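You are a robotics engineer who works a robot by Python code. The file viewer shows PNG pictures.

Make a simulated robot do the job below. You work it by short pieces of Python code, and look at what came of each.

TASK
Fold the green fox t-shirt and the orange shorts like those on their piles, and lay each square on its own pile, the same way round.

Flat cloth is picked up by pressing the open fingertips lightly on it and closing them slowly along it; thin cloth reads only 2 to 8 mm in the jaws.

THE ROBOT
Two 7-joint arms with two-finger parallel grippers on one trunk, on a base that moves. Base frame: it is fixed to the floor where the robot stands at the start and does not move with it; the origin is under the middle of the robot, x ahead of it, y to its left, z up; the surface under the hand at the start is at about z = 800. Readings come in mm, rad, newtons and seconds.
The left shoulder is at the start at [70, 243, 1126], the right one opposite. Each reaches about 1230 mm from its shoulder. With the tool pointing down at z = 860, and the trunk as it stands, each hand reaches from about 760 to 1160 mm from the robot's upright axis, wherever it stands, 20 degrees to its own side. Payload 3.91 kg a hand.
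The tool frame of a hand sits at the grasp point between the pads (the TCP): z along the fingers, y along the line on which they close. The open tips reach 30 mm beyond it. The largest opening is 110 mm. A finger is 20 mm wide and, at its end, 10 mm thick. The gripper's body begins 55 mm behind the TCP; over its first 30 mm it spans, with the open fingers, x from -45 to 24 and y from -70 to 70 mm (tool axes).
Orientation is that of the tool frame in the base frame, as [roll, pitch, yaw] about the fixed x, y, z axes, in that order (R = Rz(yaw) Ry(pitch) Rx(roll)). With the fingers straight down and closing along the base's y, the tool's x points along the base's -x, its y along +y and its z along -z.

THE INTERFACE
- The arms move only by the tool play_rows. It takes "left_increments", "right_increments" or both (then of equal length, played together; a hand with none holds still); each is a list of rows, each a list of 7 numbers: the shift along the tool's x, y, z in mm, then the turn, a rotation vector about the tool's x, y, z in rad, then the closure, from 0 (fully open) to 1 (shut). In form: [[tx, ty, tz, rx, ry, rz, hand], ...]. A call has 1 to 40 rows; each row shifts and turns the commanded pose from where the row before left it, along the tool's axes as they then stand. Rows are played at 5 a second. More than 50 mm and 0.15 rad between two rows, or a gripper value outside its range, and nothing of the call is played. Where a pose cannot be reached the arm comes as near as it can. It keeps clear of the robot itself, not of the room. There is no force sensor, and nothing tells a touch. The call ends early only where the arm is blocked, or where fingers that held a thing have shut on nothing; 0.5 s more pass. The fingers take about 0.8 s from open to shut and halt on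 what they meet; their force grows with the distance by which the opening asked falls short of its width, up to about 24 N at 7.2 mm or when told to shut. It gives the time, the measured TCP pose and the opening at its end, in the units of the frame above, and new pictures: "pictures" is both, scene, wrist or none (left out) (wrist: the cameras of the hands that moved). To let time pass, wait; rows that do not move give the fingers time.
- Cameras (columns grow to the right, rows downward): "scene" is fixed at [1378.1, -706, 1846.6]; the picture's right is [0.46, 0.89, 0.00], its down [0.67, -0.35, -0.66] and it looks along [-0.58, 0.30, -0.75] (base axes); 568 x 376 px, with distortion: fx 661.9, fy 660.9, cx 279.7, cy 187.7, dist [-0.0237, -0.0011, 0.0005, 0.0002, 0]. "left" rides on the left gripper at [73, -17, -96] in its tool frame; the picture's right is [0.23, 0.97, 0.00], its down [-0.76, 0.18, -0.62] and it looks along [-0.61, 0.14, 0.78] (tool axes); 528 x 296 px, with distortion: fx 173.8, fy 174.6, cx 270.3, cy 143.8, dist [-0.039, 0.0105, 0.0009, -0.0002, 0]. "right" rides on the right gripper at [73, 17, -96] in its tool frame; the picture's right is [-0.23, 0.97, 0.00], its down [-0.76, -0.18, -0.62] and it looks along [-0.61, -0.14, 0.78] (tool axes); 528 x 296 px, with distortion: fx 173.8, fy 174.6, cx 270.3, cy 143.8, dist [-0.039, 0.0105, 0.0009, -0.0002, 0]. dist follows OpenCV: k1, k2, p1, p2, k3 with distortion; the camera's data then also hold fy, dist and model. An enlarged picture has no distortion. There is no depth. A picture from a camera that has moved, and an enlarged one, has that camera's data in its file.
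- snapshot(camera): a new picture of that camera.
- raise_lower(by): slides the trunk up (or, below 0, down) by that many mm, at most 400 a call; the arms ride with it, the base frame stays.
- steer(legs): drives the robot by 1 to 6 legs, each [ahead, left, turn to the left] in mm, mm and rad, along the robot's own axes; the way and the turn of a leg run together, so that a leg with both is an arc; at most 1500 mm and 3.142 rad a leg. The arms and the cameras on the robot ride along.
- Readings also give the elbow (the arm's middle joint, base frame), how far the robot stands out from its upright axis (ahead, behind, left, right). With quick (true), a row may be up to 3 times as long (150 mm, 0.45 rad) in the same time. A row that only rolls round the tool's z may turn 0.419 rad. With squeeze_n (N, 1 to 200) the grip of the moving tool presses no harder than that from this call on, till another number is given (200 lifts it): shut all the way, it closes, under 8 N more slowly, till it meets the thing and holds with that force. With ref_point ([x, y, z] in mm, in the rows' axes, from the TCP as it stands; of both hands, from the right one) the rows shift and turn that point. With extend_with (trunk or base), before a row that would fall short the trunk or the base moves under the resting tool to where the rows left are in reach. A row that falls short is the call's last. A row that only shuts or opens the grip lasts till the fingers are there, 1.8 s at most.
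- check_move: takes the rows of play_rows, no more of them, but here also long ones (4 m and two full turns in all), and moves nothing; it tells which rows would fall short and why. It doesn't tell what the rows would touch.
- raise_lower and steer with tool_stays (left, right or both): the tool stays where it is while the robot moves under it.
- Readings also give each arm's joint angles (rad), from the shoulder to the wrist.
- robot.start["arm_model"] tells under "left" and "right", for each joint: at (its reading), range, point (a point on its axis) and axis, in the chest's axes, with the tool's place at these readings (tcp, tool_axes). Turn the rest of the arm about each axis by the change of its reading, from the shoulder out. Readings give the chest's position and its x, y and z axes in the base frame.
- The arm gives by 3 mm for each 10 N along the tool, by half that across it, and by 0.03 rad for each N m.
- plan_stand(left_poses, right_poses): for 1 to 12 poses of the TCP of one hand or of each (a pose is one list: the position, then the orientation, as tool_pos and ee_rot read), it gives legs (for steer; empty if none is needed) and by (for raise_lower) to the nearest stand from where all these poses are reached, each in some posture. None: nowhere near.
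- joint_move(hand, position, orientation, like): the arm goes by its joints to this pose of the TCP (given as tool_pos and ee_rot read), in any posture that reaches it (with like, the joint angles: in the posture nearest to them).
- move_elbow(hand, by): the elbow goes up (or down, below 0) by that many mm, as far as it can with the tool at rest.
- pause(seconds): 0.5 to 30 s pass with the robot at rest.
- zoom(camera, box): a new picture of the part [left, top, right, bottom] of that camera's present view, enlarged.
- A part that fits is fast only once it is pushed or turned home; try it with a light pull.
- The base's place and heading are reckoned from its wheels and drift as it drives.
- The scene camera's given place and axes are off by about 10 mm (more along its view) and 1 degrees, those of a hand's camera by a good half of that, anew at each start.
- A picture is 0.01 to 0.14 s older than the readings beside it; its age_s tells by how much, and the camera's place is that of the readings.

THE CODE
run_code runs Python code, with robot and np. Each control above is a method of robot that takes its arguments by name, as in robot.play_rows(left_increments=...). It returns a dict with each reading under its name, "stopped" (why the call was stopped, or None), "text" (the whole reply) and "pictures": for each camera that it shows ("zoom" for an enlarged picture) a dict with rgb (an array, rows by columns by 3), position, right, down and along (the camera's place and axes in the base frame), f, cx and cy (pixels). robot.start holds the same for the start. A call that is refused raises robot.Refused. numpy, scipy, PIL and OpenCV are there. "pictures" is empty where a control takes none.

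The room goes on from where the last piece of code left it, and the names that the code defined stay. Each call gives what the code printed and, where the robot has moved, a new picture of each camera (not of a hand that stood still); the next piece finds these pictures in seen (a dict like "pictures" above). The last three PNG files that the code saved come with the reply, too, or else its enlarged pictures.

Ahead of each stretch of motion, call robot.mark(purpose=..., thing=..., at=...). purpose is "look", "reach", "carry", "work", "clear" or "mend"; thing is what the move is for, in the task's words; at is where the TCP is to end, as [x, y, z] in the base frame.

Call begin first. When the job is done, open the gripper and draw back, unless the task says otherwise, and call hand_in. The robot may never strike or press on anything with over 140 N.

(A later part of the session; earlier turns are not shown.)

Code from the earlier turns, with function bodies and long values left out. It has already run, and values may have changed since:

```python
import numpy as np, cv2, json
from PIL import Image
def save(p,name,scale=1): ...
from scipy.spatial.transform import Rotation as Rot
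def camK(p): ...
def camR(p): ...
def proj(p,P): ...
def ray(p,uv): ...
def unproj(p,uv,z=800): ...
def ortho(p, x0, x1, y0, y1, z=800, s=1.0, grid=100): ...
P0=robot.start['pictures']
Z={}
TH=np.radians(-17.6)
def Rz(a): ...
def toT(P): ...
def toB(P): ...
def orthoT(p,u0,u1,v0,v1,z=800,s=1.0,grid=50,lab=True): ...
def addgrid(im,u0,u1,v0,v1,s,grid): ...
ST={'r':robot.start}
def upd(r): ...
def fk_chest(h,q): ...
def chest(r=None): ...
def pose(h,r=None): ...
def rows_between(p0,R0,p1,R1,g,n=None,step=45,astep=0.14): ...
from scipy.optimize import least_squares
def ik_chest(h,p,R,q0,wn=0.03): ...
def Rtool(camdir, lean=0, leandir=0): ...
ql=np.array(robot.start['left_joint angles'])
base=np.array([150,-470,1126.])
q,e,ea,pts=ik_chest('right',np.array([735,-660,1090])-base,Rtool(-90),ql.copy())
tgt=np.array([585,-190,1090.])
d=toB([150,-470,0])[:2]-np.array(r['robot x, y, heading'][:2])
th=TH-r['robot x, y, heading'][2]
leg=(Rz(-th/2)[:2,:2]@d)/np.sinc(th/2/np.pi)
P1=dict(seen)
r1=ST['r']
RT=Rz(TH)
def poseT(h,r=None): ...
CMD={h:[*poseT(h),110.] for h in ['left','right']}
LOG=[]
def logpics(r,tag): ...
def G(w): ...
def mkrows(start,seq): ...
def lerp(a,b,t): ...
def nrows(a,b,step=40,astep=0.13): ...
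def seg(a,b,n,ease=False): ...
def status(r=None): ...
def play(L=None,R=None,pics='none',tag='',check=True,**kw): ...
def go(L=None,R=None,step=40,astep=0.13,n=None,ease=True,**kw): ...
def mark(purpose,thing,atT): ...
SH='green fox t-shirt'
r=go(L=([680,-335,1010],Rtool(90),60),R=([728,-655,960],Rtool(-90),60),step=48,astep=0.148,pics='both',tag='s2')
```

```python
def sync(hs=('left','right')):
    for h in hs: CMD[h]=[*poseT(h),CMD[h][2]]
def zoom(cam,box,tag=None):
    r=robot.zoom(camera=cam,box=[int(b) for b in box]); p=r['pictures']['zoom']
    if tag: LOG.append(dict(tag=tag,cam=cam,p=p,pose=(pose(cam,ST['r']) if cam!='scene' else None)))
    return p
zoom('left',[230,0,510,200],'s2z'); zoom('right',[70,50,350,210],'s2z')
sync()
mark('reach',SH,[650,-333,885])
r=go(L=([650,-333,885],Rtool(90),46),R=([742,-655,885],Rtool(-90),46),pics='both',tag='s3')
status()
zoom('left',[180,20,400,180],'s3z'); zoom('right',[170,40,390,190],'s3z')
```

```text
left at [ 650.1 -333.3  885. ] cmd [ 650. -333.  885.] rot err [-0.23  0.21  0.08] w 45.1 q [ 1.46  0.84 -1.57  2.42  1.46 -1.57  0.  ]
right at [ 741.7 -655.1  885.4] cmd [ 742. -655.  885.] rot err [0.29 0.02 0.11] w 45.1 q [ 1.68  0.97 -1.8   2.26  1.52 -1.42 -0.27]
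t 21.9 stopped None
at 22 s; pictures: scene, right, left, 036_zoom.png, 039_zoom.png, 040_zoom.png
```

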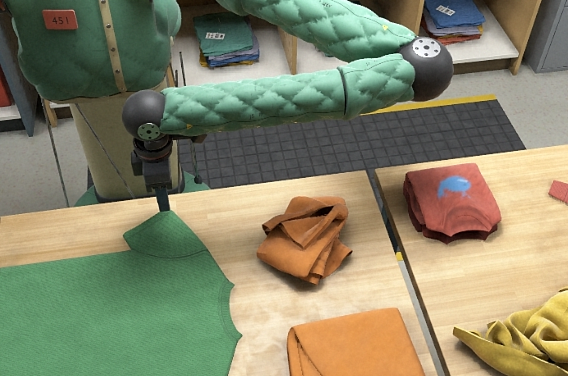

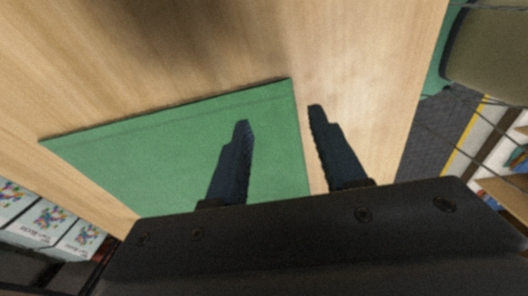

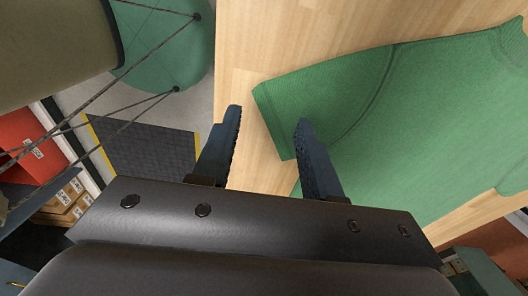

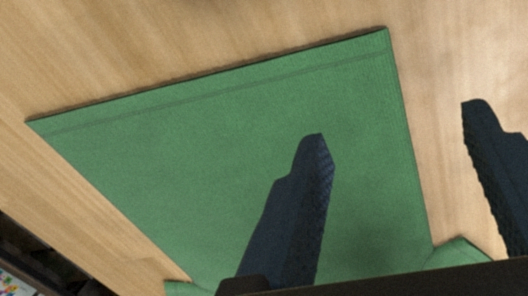

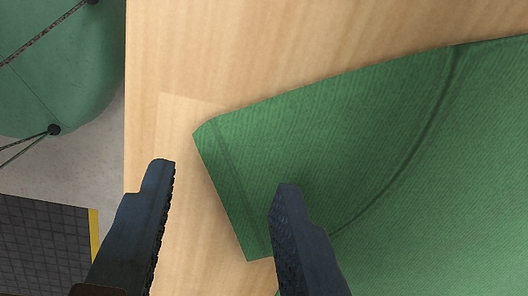

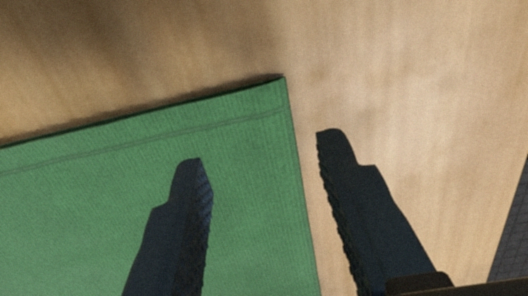

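```python
from scipy.spatial import cKDTree
from scipy import ndimage as ndi
from skimage import measure
```

```text
Traceback (most recent call last):
  File "code14", line 4, in <module>
    from skimage import measure
ModuleNotFoundError: No module named 'skimage'
at 22 s; pictures: none, as the robot has not moved
```

```python
from scipy.spatial import cKDTree
from scipy import ndimage as ndi
def green_contour(p,up=4):
    im=cv2.resize(p['rgb'],None,fx=up,fy=up,interpolation=cv2.INTER_CUBIC).astype(float)
    im=cv2.GaussianBlur(im,(0,0),up*0.5)
    d=im[...,1]-im[...,0]
    m=((d>5)&(im[...,1]-im[...,2]>8)).astype(np.uint8)
    wood=((im[...,0]-im[...,2]>35)&(im[...,0]>im[...,1]+8)&(im[...,0]>120)&(im[...,1]>0.68*im[...,0])).astype(np.uint8)
    dw=cv2.distanceTransform(1-wood,cv2.DIST_L2,3)
    cs,_=cv2.findContours(m,cv2.RETR_EXTERNAL,cv2.CHAIN_APPROX_NONE)
    out=[]
    for c in cs:
        if len(c)<60*up: continue
        c=c[:,0,:]; H,W=m.shape
        ok=(dw[c[:,1],c[:,0]]<2.5*up)&(c[:,0]>2*up)&(c[:,1]>2*up)&(c[:,0]<W-2*up)&(c[:,1]<H-2*up)
        out.append((c[ok]+0.5)/up-0.5)
    return np.concatenate(out)[::2]
CAL={'left':np.zeros(6),'right':np.zeros(6),'scene':np.zeros(6)}
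def fix(p,cam,cal=None):
    c=(cal or CAL)[cam]; q=dict(p); Rm=camR(p)
    R2=Rot.from_rotvec(np.radians(c[3:])).as_matrix()@Rm
    q['position']=p['position']+c[:3]@Rm; q['right'],q['down'],q['along']=R2
    return q
views=[(e['cam'],e['p'],e['tag']) for e in LOG if e['cam']!='scene']+[('scene',Z['sh2'],'sz'),('scene',P0['scene'],'s0')]
VC=[]
for cam,p,tag in views:
    uv=green_contour(p); P=toT(unproj(p,uv,803))
    ok=(P[:,0]>605)&(P[:,0]<1175)&(P[:,1]<-190)&(P[:,1]>-700)
    dist=np.linalg.norm(toB(P)-p['position'],axis=1)
    res=dist/p['f']*dist/(p['position'][2]-800)
    ok&=res<4.5
    VC.append((cam,p,uv[ok],res[ok],tag)); print(cam,tag,ok.sum())
def unpack(x): return {'left':x[0:6],'right':x[6:12],'scene':x[12:18]},x[18]
def clouds(x,st=1):
    cal,z=unpack(x); return [toT(unproj(fix(p,cam,cal),uv[::st],z))[:,:2] for cam,p,uv,res,tag in VC]
x=np.zeros(19);x[18]=803
sig=np.array([3,3,4,.4,.4,.4]*2+[12,12,20,1,1,1,15.]);x0=x.copy()
for it in range(14):
    C=clouds(x); trees=[cKDTree(c) for c in C]; prs=[]
    for i in range(len(C)):
        idx=np.linspace(0,len(C[i])-1,70).astype(int)
        for j in range(len(C)):
            if i==j: continue
            d,k=trees[j].query(C[i][idx]); thr=max(4,25-2.5*it)
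            for a,b,dd in zip(idx,k,d):
                if dd>thr: continue
                nb=trees[j].query_ball_point(C[j][b],7)
                if len(nb)<4: continue
                w,V=np.linalg.eigh(np.cov(C[j][nb].T))
                if w[0]>0.08*w[1]: continue
                if abs((C[i][a]-C[j][b])@V[:,1])>2: continue
                prs.append((i,a,j,b,V[0,0],V[1,0],np.hypot(np.hypot(VC[i][3][a],VC[j][3][b])*0.5,0.8)))
    prs=np.array(prs); off=np.r_[0,np.cumsum([len(c) for c in C])]
    ia=(off[prs[:,0].astype(int)]+prs[:,1]).astype(int); ib=(off[prs[:,2].astype(int)]+prs[:,3]).astype(int)
    def f(x):
        A=np.concatenate(clouds(x)); return np.r_[((A[ia]-A[ib])*prs[:,4:6]).sum(1)/prs[:,6]*0.15,(x-x0)/sig]
    s=least_squares(f,x,max_nfev=4); x=s.x
print(x[:6],x[6:12],x[12:18],x[18],np.std(s.fun[:-19])/0.15)
im=np.full((1000,900,3),255,np.uint8)
for c,(cam,*_) in zip(clouds(x),VC):
    col={'left':(255,0,0),'right':(0,0,255),'scene':(0,160,0)}[cam]
    for a in c: im[int((1200-a[0])*1.6),int((-160-a[1])*1.6)]=col
Image.fromarray(addgrid(im,575,1200,-722,-160,1.6,50)).save('a.png')
```

```text
left s1 745
right s1 690
right s2 756
left s2 841
left s2z 1893
right s2z 973
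right s3 394
left s3 743
left s3z 649
right s3z 437
scene sz 1538
scene s0 787
[ 0.5   0.8   0.13  0.47 -0.03 -0.68] [-5.37 -0.22  1.23 -0.05  0.38 -0.22] [ 0.92 -6.72 14.04 -0.2   0.03 -0.11] 807.2943577920586 0.4171647430823949
at 22 s; pictures: a.png
```

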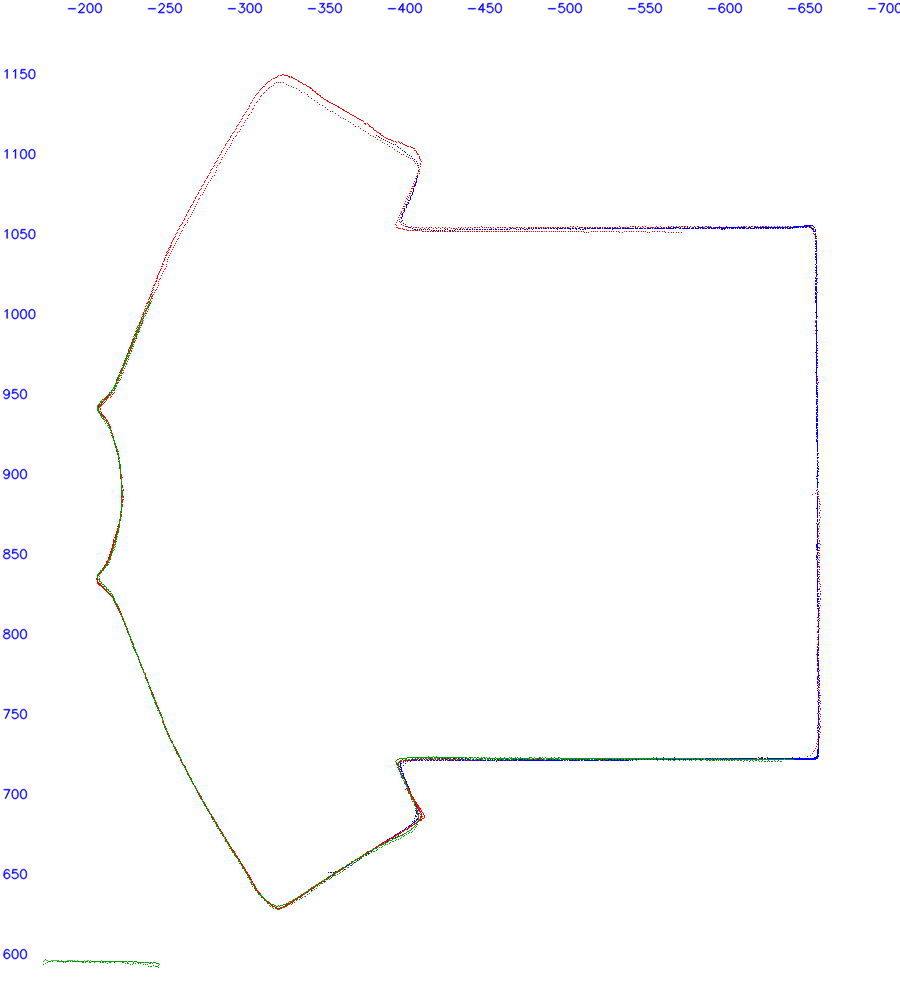

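```python
CAL,zc=unpack(x); CAL={k:v.copy() for k,v in CAL.items()}
def drawfingers(p,cam,scale=2,hand=None,w=None):
    hand=hand or cam; q=fix(p,cam); pp,R=pose(hand); w=ST['r'][hand+'_gripper_width'] if w is None else w
    im=cv2.resize(p['rgb'],None,fx=scale,fy=scale,interpolation=cv2.INTER_CUBIC)
    im=np.ascontiguousarray((255*(im/255.)**0.6).astype(np.uint8))
    for s in (1,-1):
        c=np.array([[10,s*w/2,30],[10,s*(w/2+10),30],[-10,s*(w/2+10),30],[-10,s*w/2,30],[10,s*w/2,30],[10,s*w/2,-30]])
        uv=(proj(q,pp+c@R.T)+0.5)*scale-0.5
        cv2.polylines(im,[np.round(uv).astype(np.int32)],False,(255,0,0),1)
    return im
a=zoom('left',[205,90,345,170]); b=zoom('right',[205,90,345,170])
Image.fromarray(np.vstack([drawfingers(a,'left'),drawfingers(b,'right')])).save('a.png')
c=zoom('scene',[115,150,210,235]); Image.fromarray(drawfingers(c,'scene',hand='left')).save('b.png')
```

```text
at 22 s; pictures: a.png, b.png
```

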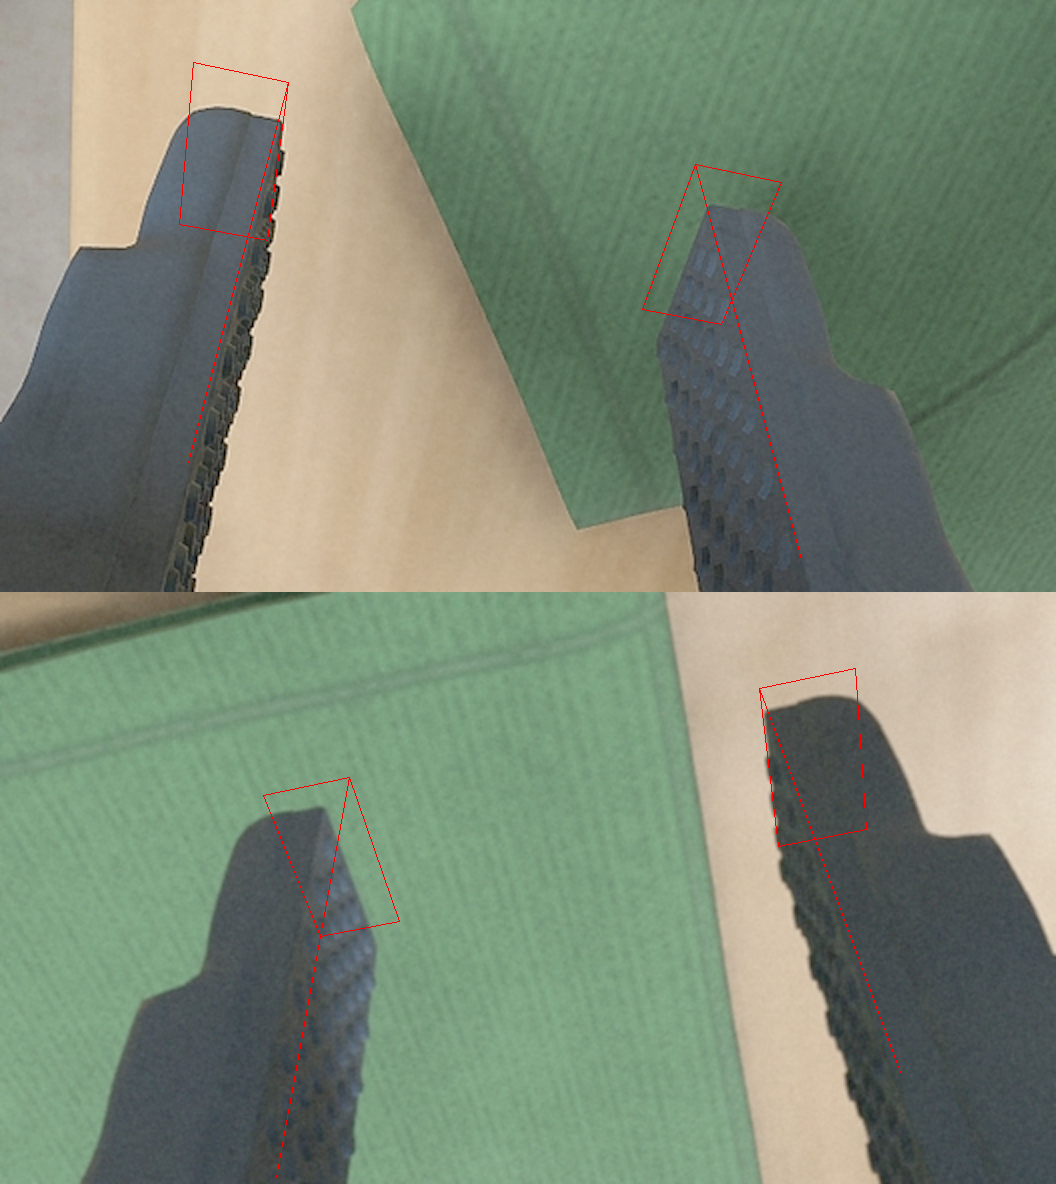

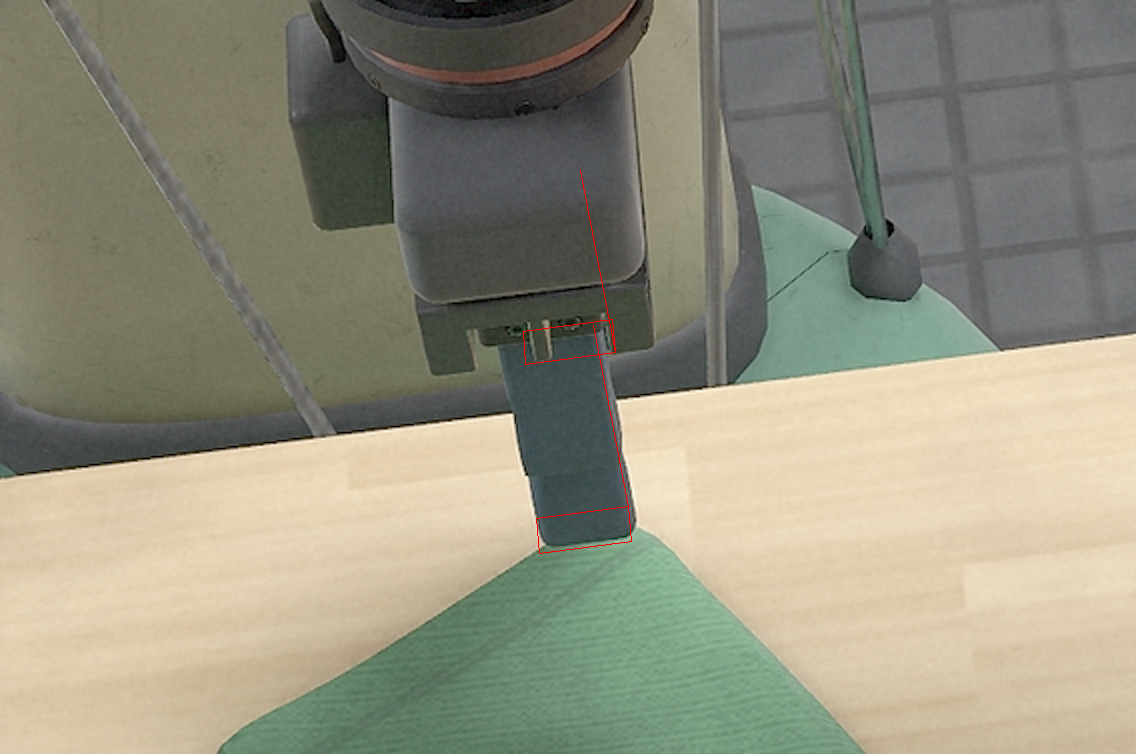

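```python
FO=[]
for cam,p,pts in [('left',a,[((10,-1),(283,121)),((10,1),(709,205)),((-10,1),(657,343))]),('right',b,[((10,-1),(325,215)),((-10,-1),(376,353)),((10,1),(765,119)),((-10,1),(781,266))])]:
    pp,R=pose(cam)
    for (xx,s),uv in pts: FO.append((cam,p,pp+R@np.array([xx,s*45.1/2,30]),(np.array(uv)+0.5)/2-0.5))
def f2(x):
    A=np.concatenate(clouds(x)); cal,_=unpack(x)
    fo=np.concatenate([(proj(fix(p,cam,cal),P)[0]-uv)/p['f']*150/0.7 for cam,p,P,uv in FO])
    return np.r_[((A[ia]-A[ib])*prs[:,4:6]).sum(1)/prs[:,6]*0.15,(x-x0)/sig,fo]
s=least_squares(f2,x,max_nfev=8); x2=s.x
print(x2[:6],x2[6:12],x2[12:18],x2[18],np.std(s.fun[:len(ia)])/0.15,s.fun[-14:])
C=clouds(x2)
im=np.full((1000,900,3),255,np.uint8)
for c,(cam,*_) in zip(C,VC):
    col={'left':(255,0,0),'right':(0,0,255),'scene':(0,160,0)}[cam]
    for aa in c: im[int((1200-aa[0])*1.6),int((-160-aa[1])*1.6)]=col
Image.fromarray(addgrid(im,575,1200,-722,-160,1.6,50)).save('a.png')
A=np.concatenate(C); A=A[A[:,0]>610]
print('near tip',A[A[:,0].argmin()],'far tip',A[A[:,0].argmax()])
for v in (-450,-640): 
    m=abs(A[:,1]-v)<8; print(v,np.median(A[m&(A[:,0]<800),0]),np.median(A[m&(A[:,0]>1000),0]))
for u in (750,1020): m=(abs(A[:,0]-u)<10)&(A[:,1]<-600); print(u,np.median(A[m,1]))
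print('collar',A[A[:,1].argmax()])
```

```text
[-0.02 -3.98  4.92  0.46 -0.02 -0.83] [-3.85 -3.36  7.17 -0.1   0.46 -0.31] [-0.85 -4.69 18.05 -0.11 -0.08 -0.18] 800.8809138955214 0.42452570311726134 [ 0.52 -0.46 -0.25 -0.68 -0.79  0.76  0.78 -1.39  1.33  0.27 -1.32 -0.75 -0.63  1.91]
near tip [ 631.17 -333.85] far tip [1153.58 -337.83]
-450 724.6587962401388 1055.0708585909576
-640 724.3135662452316 1056.3212867708953
750 -670.5149930037433
1020 -669.7656110888237
collar [ 837.94 -220.09]
at 22 s; pictures: a.png
```

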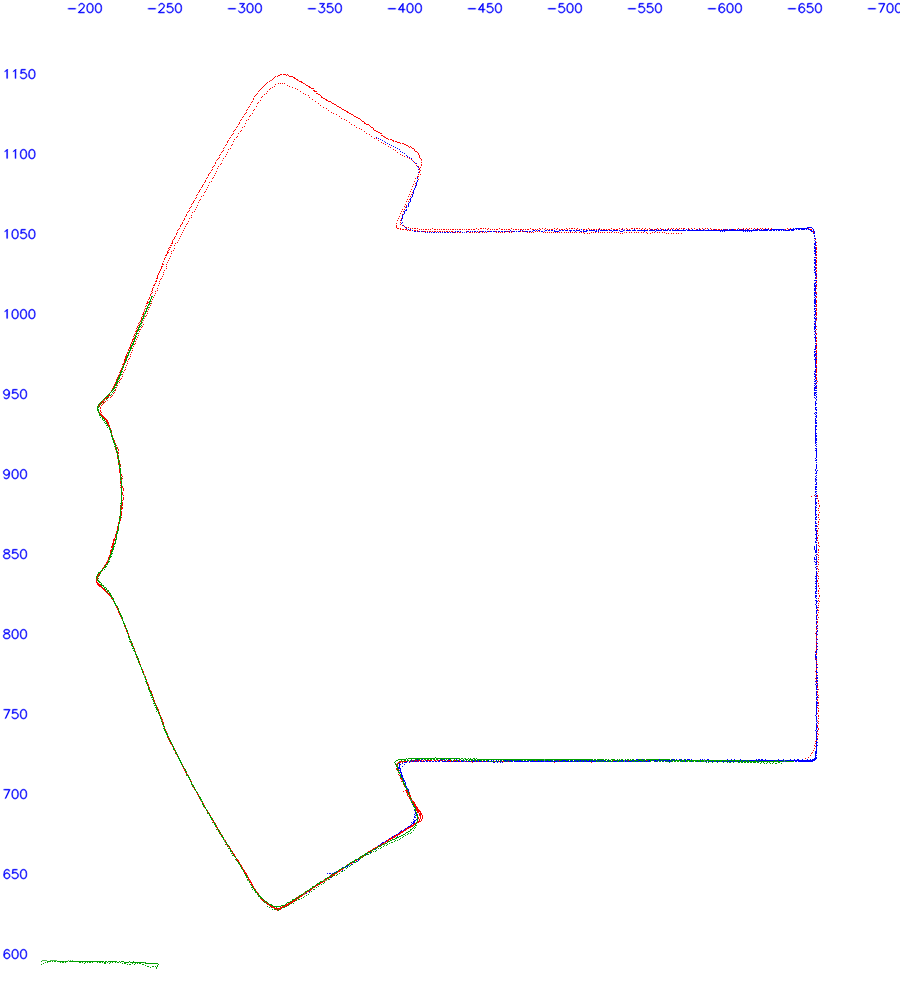

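```python
CAL,zc=unpack(x2); CAL={k:v.copy() for k,v in CAL.items()}
g=fix(Z['gp'],'right')
Image.fromarray(orthoT(g,600,920,-1020,-740,z=845,s=3,grid=20)).save('a.png')
Image.fromarray(orthoT(fix(Z['c'],'right'),600,920,-1020,-740,z=804,s=3,grid=20)).save('b.png')
print(toT(g['position']))
```

```text
[ 548.38 -478.73 1226.98]
at 22 s; pictures: a.png, b.png
```

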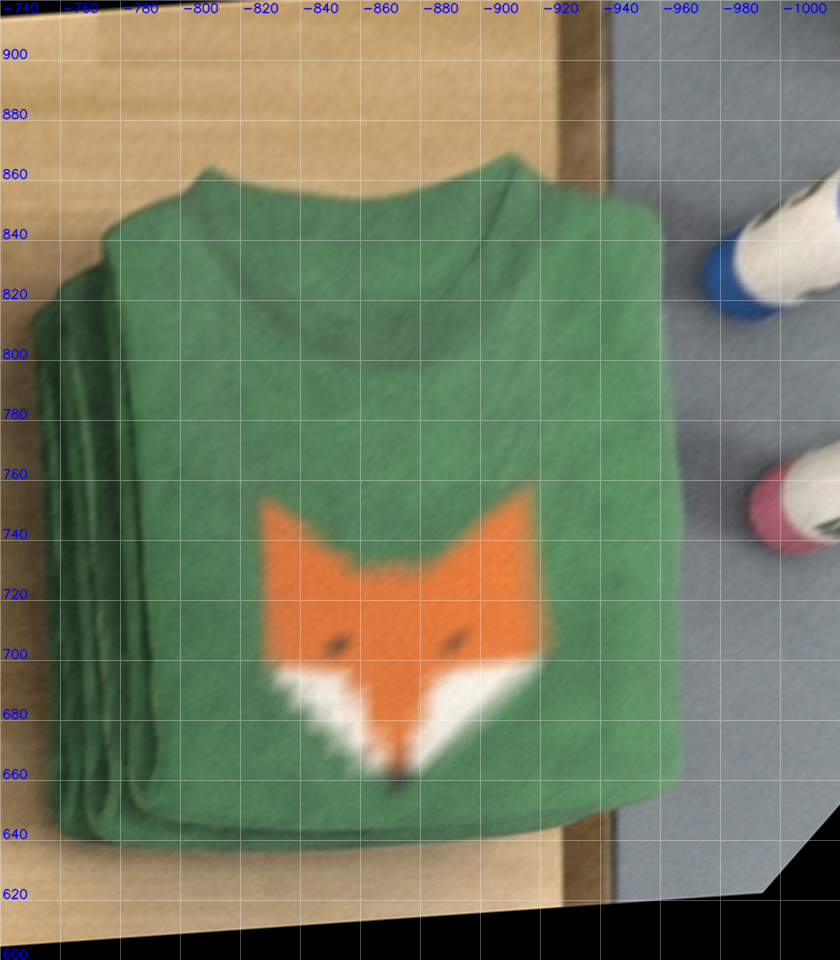

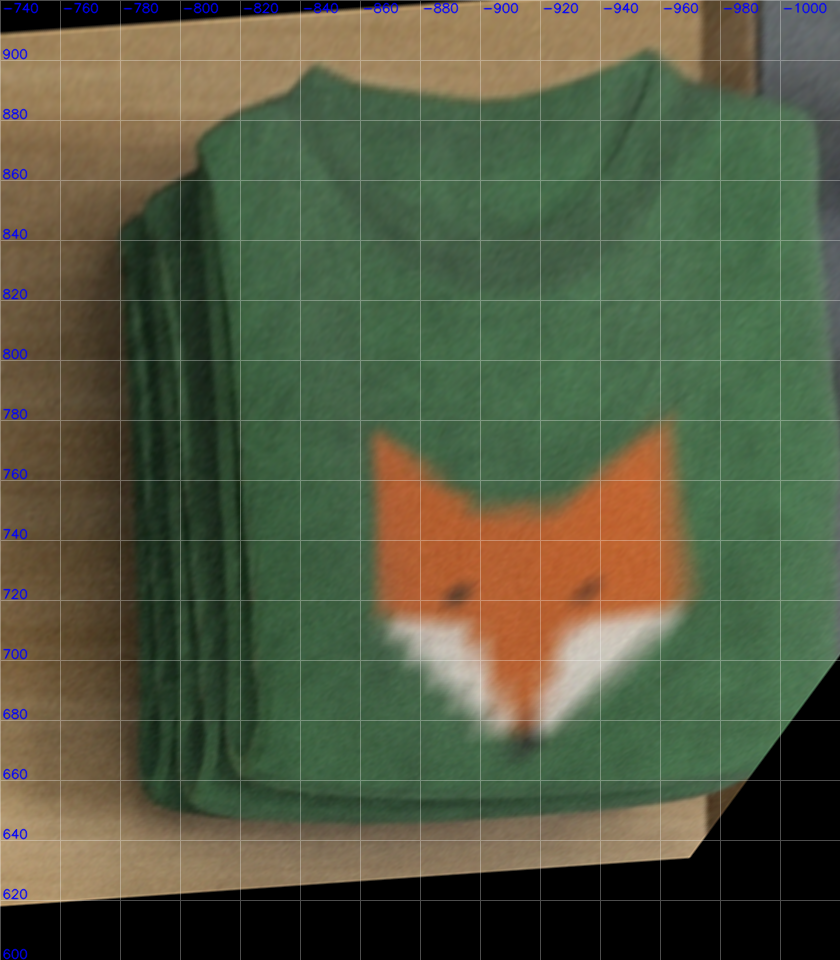

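```python
sync()
CMD['left'][1]=poseT('left')[1]
mark('reach',SH,[658,-336,829])
L=seg(CMD['left'],[np.array([658,-336,838.]),Rtool(90),43],4,True)+seg([np.array([658,-336,838.]),Rtool(90),43],[np.array([658,-336,830.]),Rtool(90),43],3)
R=seg(CMD['right'],[np.array([746.5,-654,838.]),Rtool(-90),37],4,True)+seg([np.array([746.5,-654,838.]),Rtool(-90),37],[np.array([746.5,-654,830.]),Rtool(-90),37],3)
r=play(L,R,pics='none'); status()
def hz(name='a.png',box=[190,60,360,190],g=0.8):
    ims=[zoom(c,box)['rgb'] for c in ('left','right')]
    im=np.vstack(ims); im=(255*(im/255.)**g).astype(np.uint8)
    Image.fromarray(im).resize((int(im.shape[1]*1.8),int(im.shape[0]*1.8)),Image.LANCZOS).save(name)
hz()
```

```text
left at [ 658.  -335.7  832.2] cmd [ 658. -336.  830.] rot err [-0.29 -0.32 -0.32] w 42.1 q [ 1.39  0.83 -1.62  2.38  1.34 -1.53 -0.02]
right at [ 746.5 -653.3  832.2] cmd [ 746.5 -654.   830. ] rot err [-0.23 -0.32 -0.4 ] w 37.0 q [ 1.61  0.95 -1.85  2.24  1.43 -1.37 -0.25]
t 23.6 stopped None
at 24 s; pictures: scene, right, left, a.png
```

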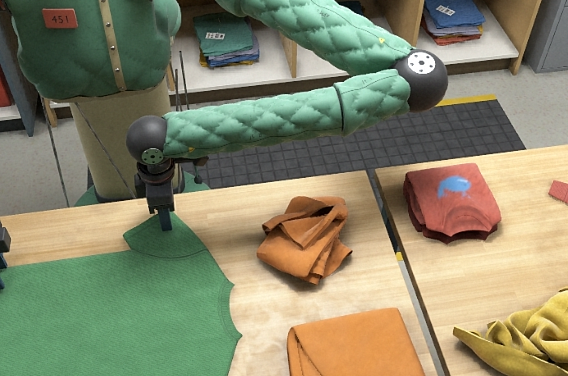

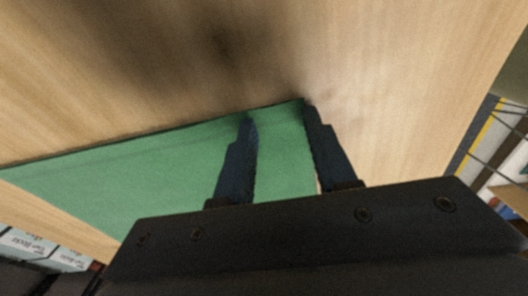

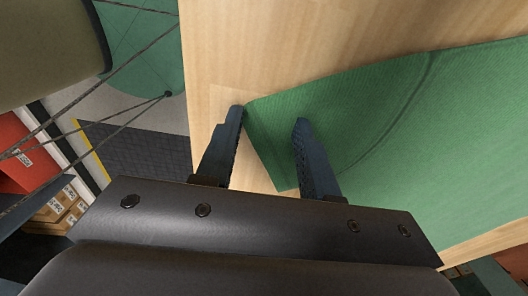

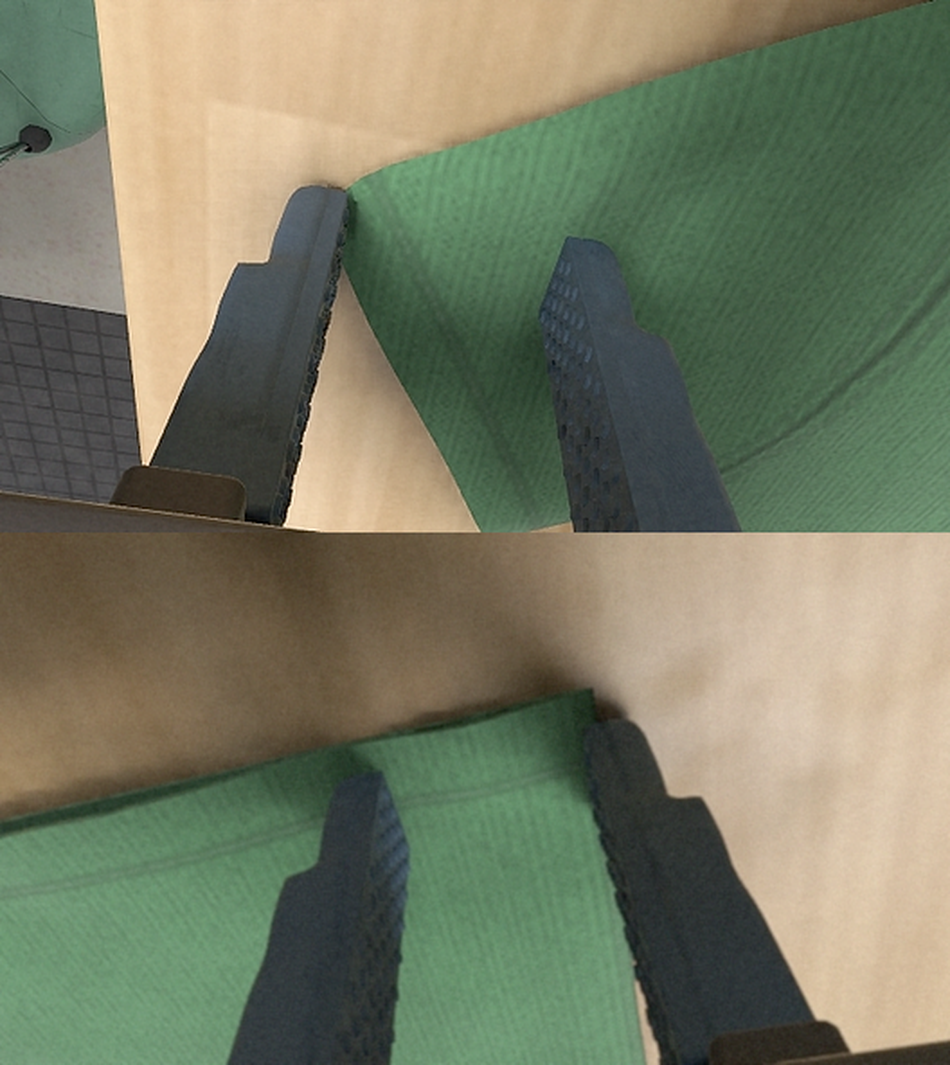

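```python
def pinch_seq(h,dirv,n=6,wend=4,frac=1.0,dz=0):
    p,R,w=CMD[h]; dirv=np.array(dirv,float); s=[]
    for i in range(1,n+1):
        wi=w+(wend-w)*i/n
        s.append([p+dirv*frac*(w-wi)/2+np.array([0,0,dz*i/n]),R,wi if wi>12 else 0])
    s+= [[s[-1][0],R,0]]*1
    return s
mark('reach',SH,CMD['left'][0]+[19,0,0])
r=play(pinch_seq('left',[1,0,0],7),pinch_seq('right',[1,0,0],7)); status(); hz()
```

```text
left at [ 677.9 -335.6  832.2] cmd [ 677.5 -336.   830. ] rot err [-0.    0.09  0.02] w 5.1 q [ 1.39  0.82 -1.62  2.34  1.35 -1.53 -0.06]
right at [ 763.7 -653.6  832.4] cmd [ 763. -654.  830.] rot err [-0.11 -0.02 -0.29] w 5.5 q [ 1.61  0.94 -1.84  2.19  1.44 -1.37 -0.29]
t 25.8 stopped None
at 26 s; pictures: scene, right, left, a.png
```

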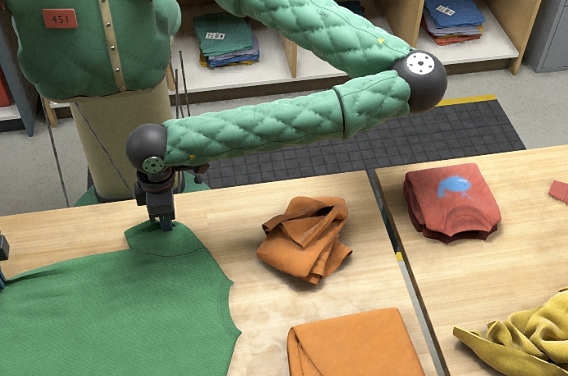

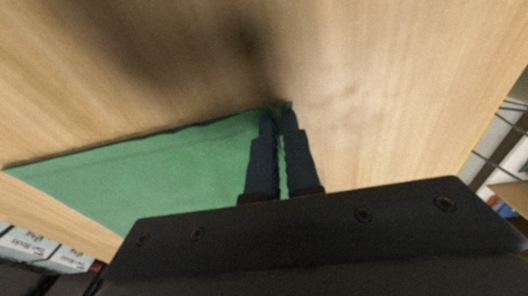

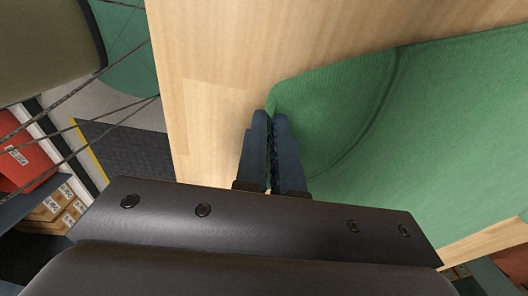

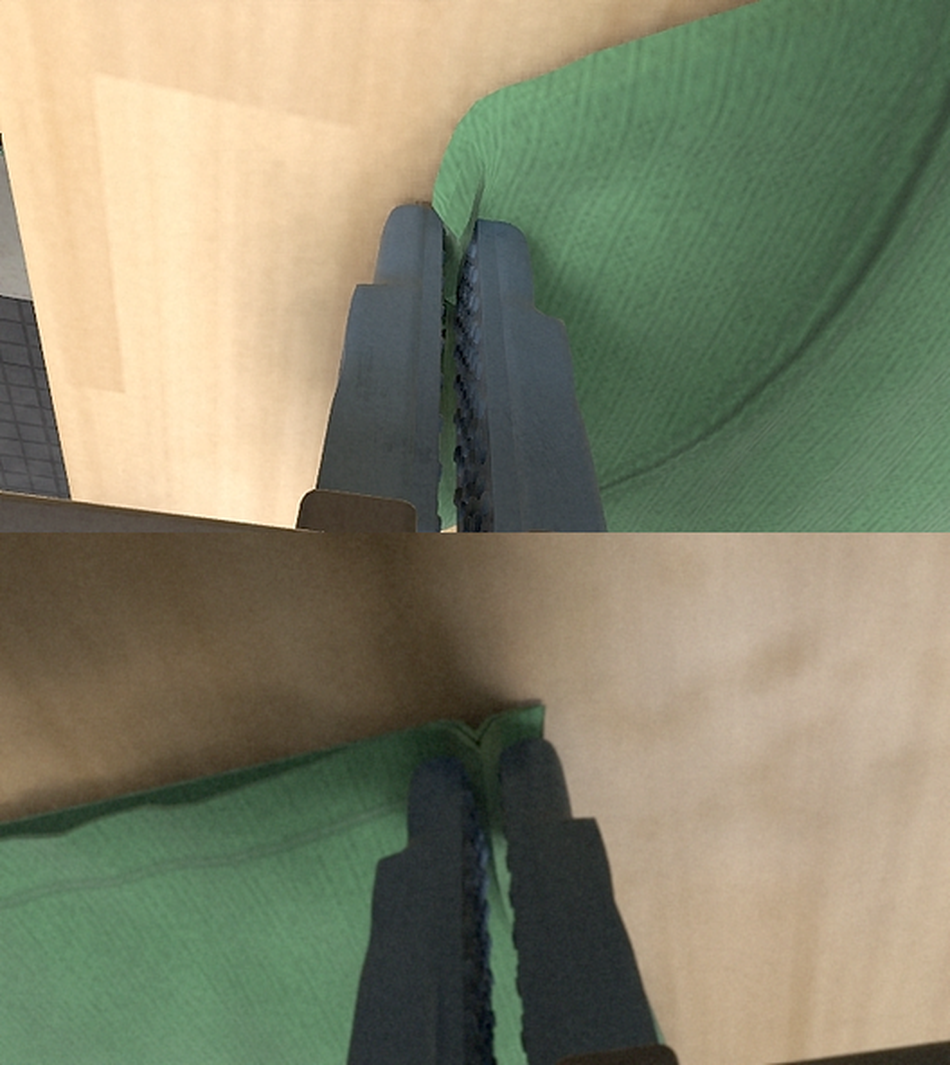

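```python
def tcp_from_tip(tip,R): return np.array(tip,float)-30*R[:,2]
def arc(p0,p1,hgt,camdir,leandir,lean1,ts,lean0=0,w=0):
    p0=np.array(p0,float);p1=np.array(p1,float);s=[]
    for t in ts:
        ph=np.pi*t; k=(1-np.cos(ph))/2
        tip=p0+(p1-p0)*k+np.array([0,0,hgt*np.sin(ph)])
        R=Rtool(camdir,lean0+(lean1-lean0)*t,leandir); s.append([tcp_from_tip(tip,R),R,w])
    return s
ts=np.arange(1,17)/16
AL=arc([677.5,-336,802],[911,-336,816],100,90,0,35,ts)
AR=arc([763,-654,802],[826,-654,814],27,-90,0,35,ts)
mark('work',SH,AL[-1][0])
r=play(AL[:9],AR[:9],pics='both'); status()
```

```text
left at [ 827.9 -336.8  937.4] cmd [ 827.1 -336.   936.7] rot err [-0.11  0.23 -0.09] w 4.8 q [ 1.52  0.7  -1.51  1.89  1.86 -1.73 -0.36]
right at [ 811.3 -653.5  864.1] cmd [ 810.8 -654.   863.9] rot err [-0.29 -0.12 -0.17] w 5.3 q [ 1.64  0.85 -1.8   1.96  1.84 -1.55 -0.48]
t 28.0 stopped None
at 28 s; pictures: scene, right, left
```

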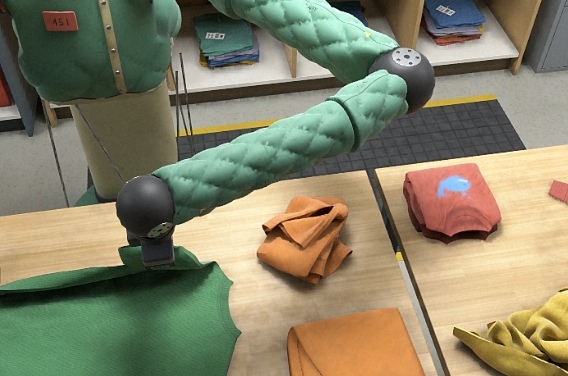

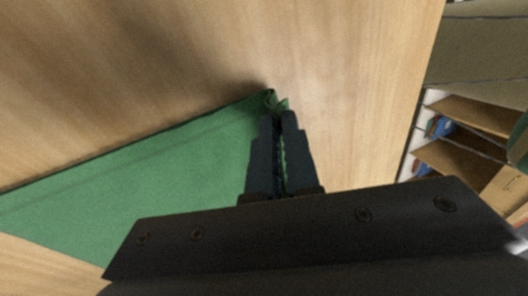

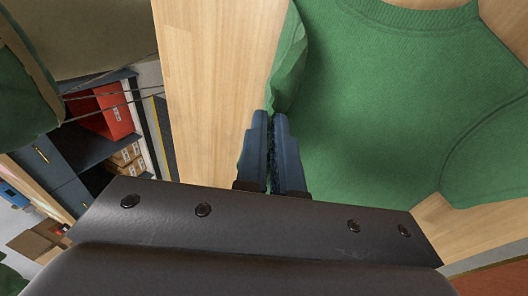

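```python
r=play(AL[9:],AR[9:],pics='both'); status()
def sceneT(name='b.png',z=805,box=[0,180,290,376],rng=(600,1040,-700,-150),s=2):
    p=zoom('scene',box); Image.fromarray(orthoT(fix(p,'scene'),*rng,z=z,s=s)).save(name); return p
sceneT(); hz()
```

```text
left at [ 928.3 -337.1  840.7] cmd [ 928.2 -336.   840.6] rot err [-0.11 -0.07  0.02] w 4.8 q [ 1.47  0.54 -1.64  1.47  1.97 -1.8  -0.62]
right at [ 843.6 -653.6  839. ] cmd [ 843.2 -654.   838.6] rot err [-0.11 -0.19 -0.23] w 5.3 q [ 1.58  0.76 -1.81  1.74  2.03 -1.68 -0.6 ]
t 30.9 stopped None
at 31 s; pictures: scene, right, left, b.png, a.png
```

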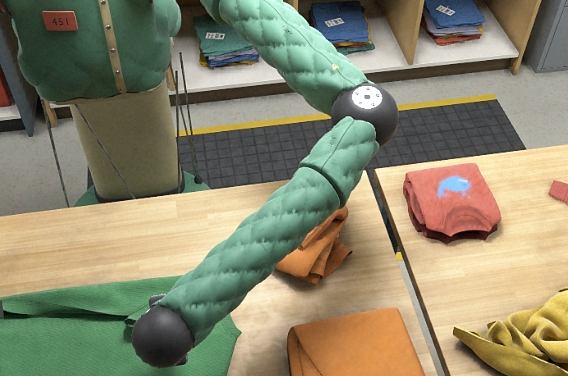

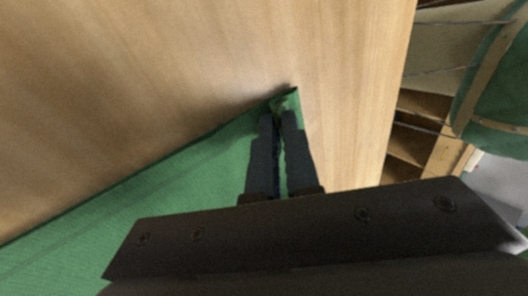

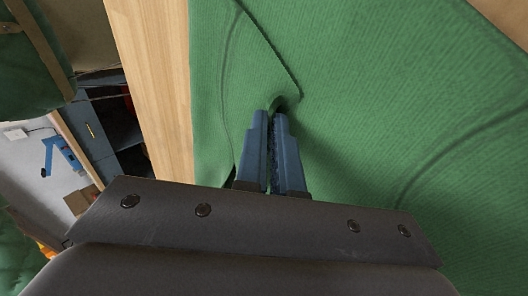

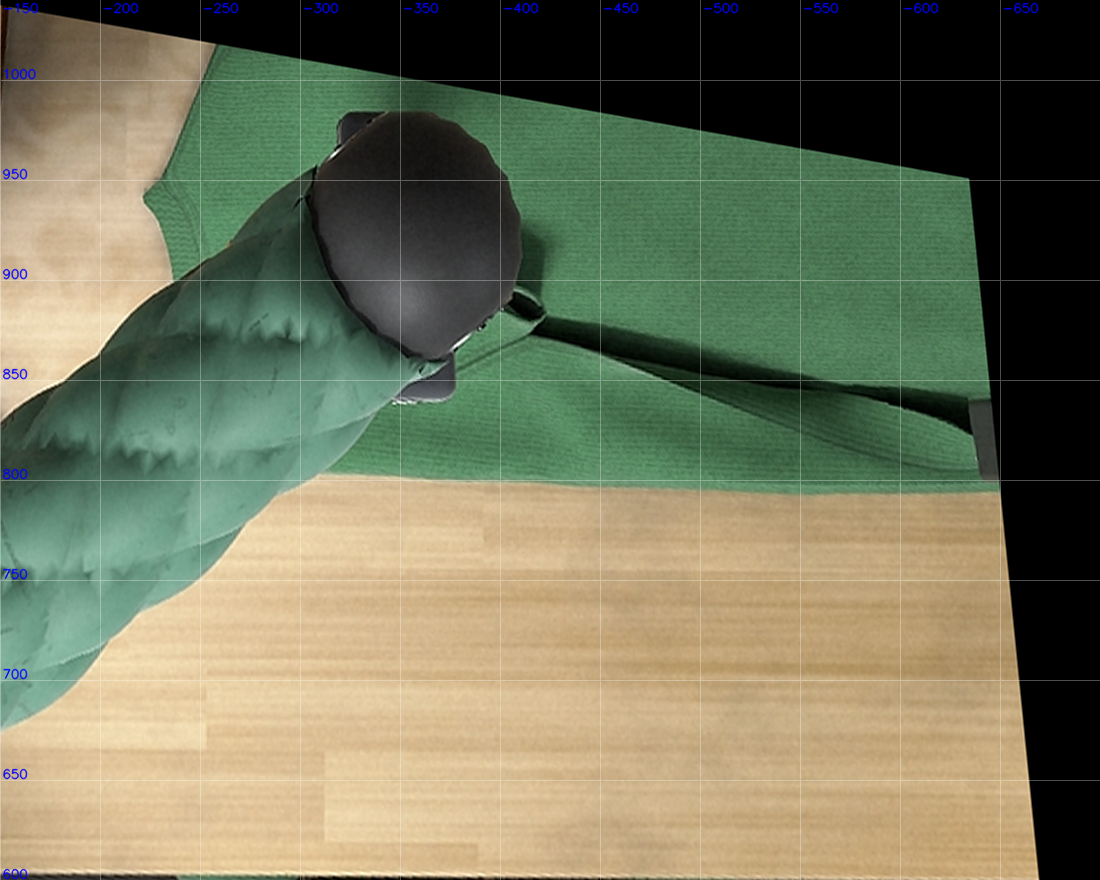

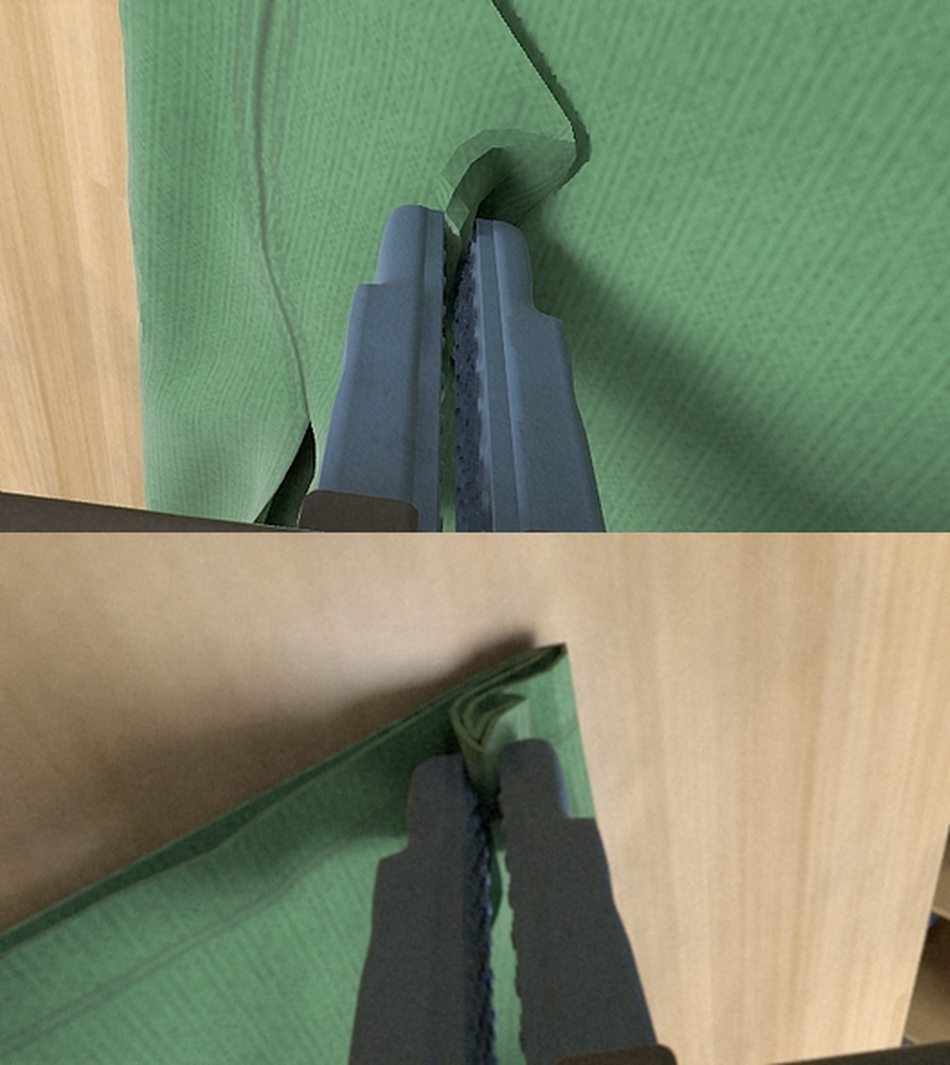

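```python
def release_seq(h,outdir,camdir,leandir,lean,w=26,slide=35,rise=8):
    p,R,_=CMD[h]; o=np.array(outdir,float); tip=p+30*R[:,2]; s=[]
    sl=np.sin(np.radians(lean))
    for k,(wi,d,dz) in enumerate([(14,2,0),(w,5,0),(w,8,0),(w,slide*0.5,rise*0.2),(w,slide*0.8,rise*0.5),(w,slide*1.2,rise)]):
        s.append([tcp_from_tip(tip+o*d+np.array([0,0,(wi-5)/2*sl+dz-1.5]),R),R,wi])
    return s
mark('clear',SH,[1010,-336,900])
L=release_seq('left',[1,0,0],90,0,35); R=release_seq('right',[1,0,0],-90,0,35)
L+=seg(L[-1],[np.array([1010,-336,915.]),Rtool(90,12,0),40],4); R+=seg(R[-1],[np.array([930,-654,915.]),Rtool(-90,12,0),37],4)
r=play(L,R,pics='both'); status(); sceneT()
```

```text
left at [1010.3 -337.   916.2] cmd [1010. -336.  915.] rot err [ 0.17  0.12 -0.09] w 40.5 q [ 1.58  0.54 -1.62  1.46  1.74 -1.66 -0.66]
right at [ 930.5 -654.5  915.3] cmd [ 930. -654.  915.] rot err [ 0.11 -0.11 -0.29] w 37.3 q [ 1.7   0.76 -1.78  1.73  1.81 -1.55 -0.61]
t 34.2 stopped None
at 34 s; pictures: scene, right, left, b.png
```

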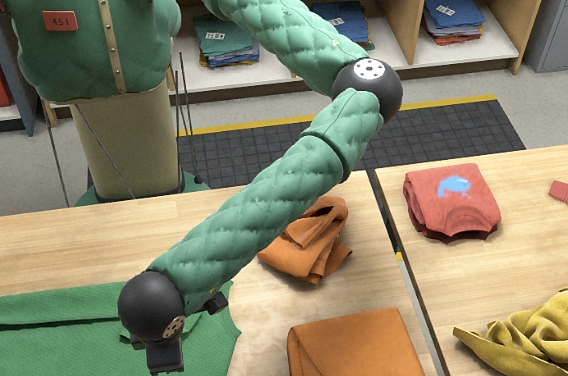

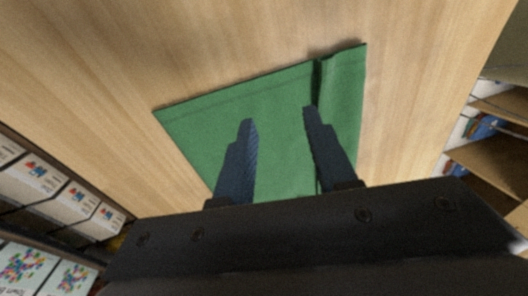

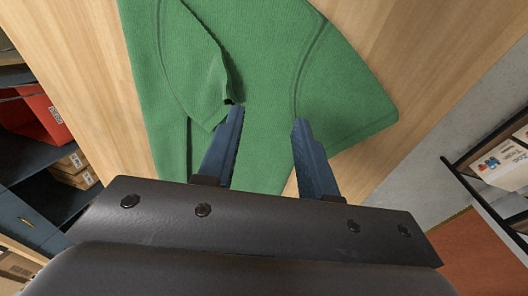

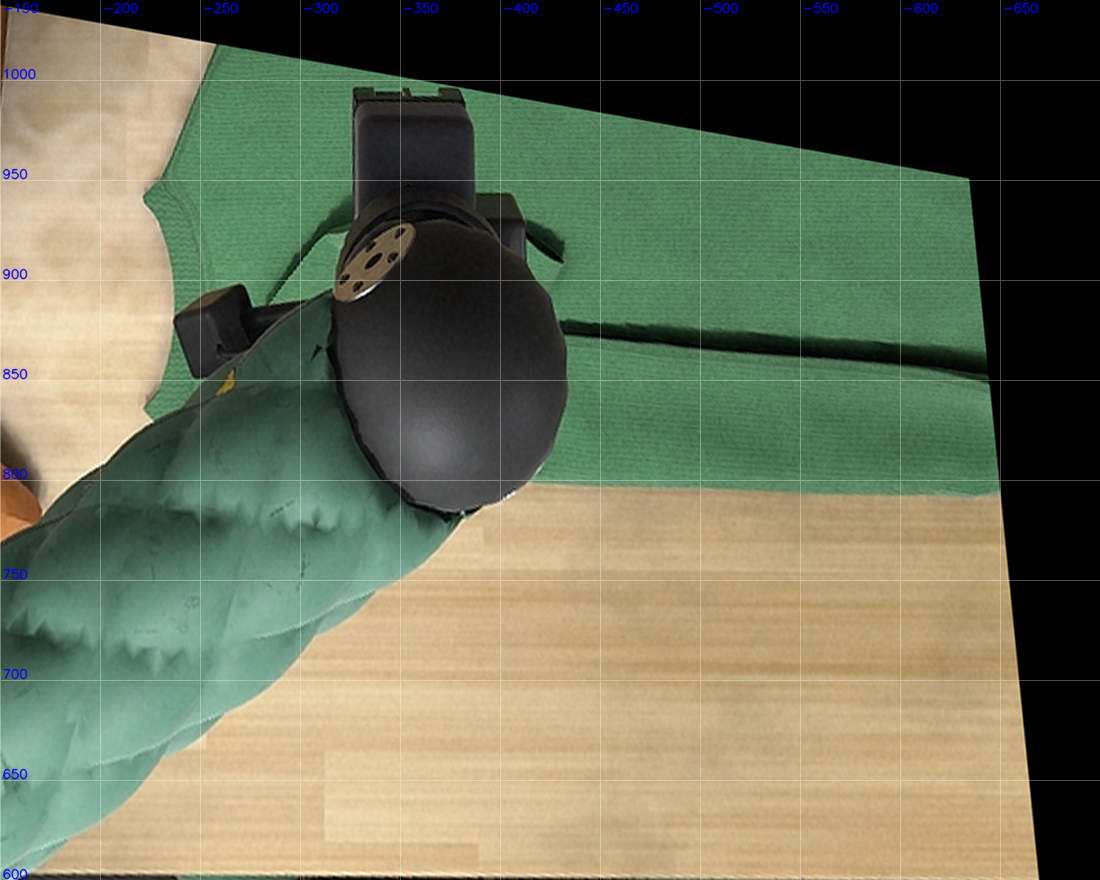

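```python
a=zoom('left',[160,20,300,150]); b=zoom('right',[270,20,390,110])
Image.fromarray(np.vstack([a['rgb'],b['rgb']])).resize((1056,1184),Image.LANCZOS).save('a.png')
def handT(cam,name,rng,z=803,s=2,p=None,grid=50):
    p=p or robot.snapshot(camera=cam)['pictures'][cam]
    Image.fromarray(orthoT(fix(p,cam),*rng,z=z,s=s,grid=grid)).save(name)
handT('left','b.png',(750,1200,-550,-200)); handT('right','c.png',(750,1100,-720,-400))
```

```text
at 34 s; pictures: a.png, b.png, c.png
```

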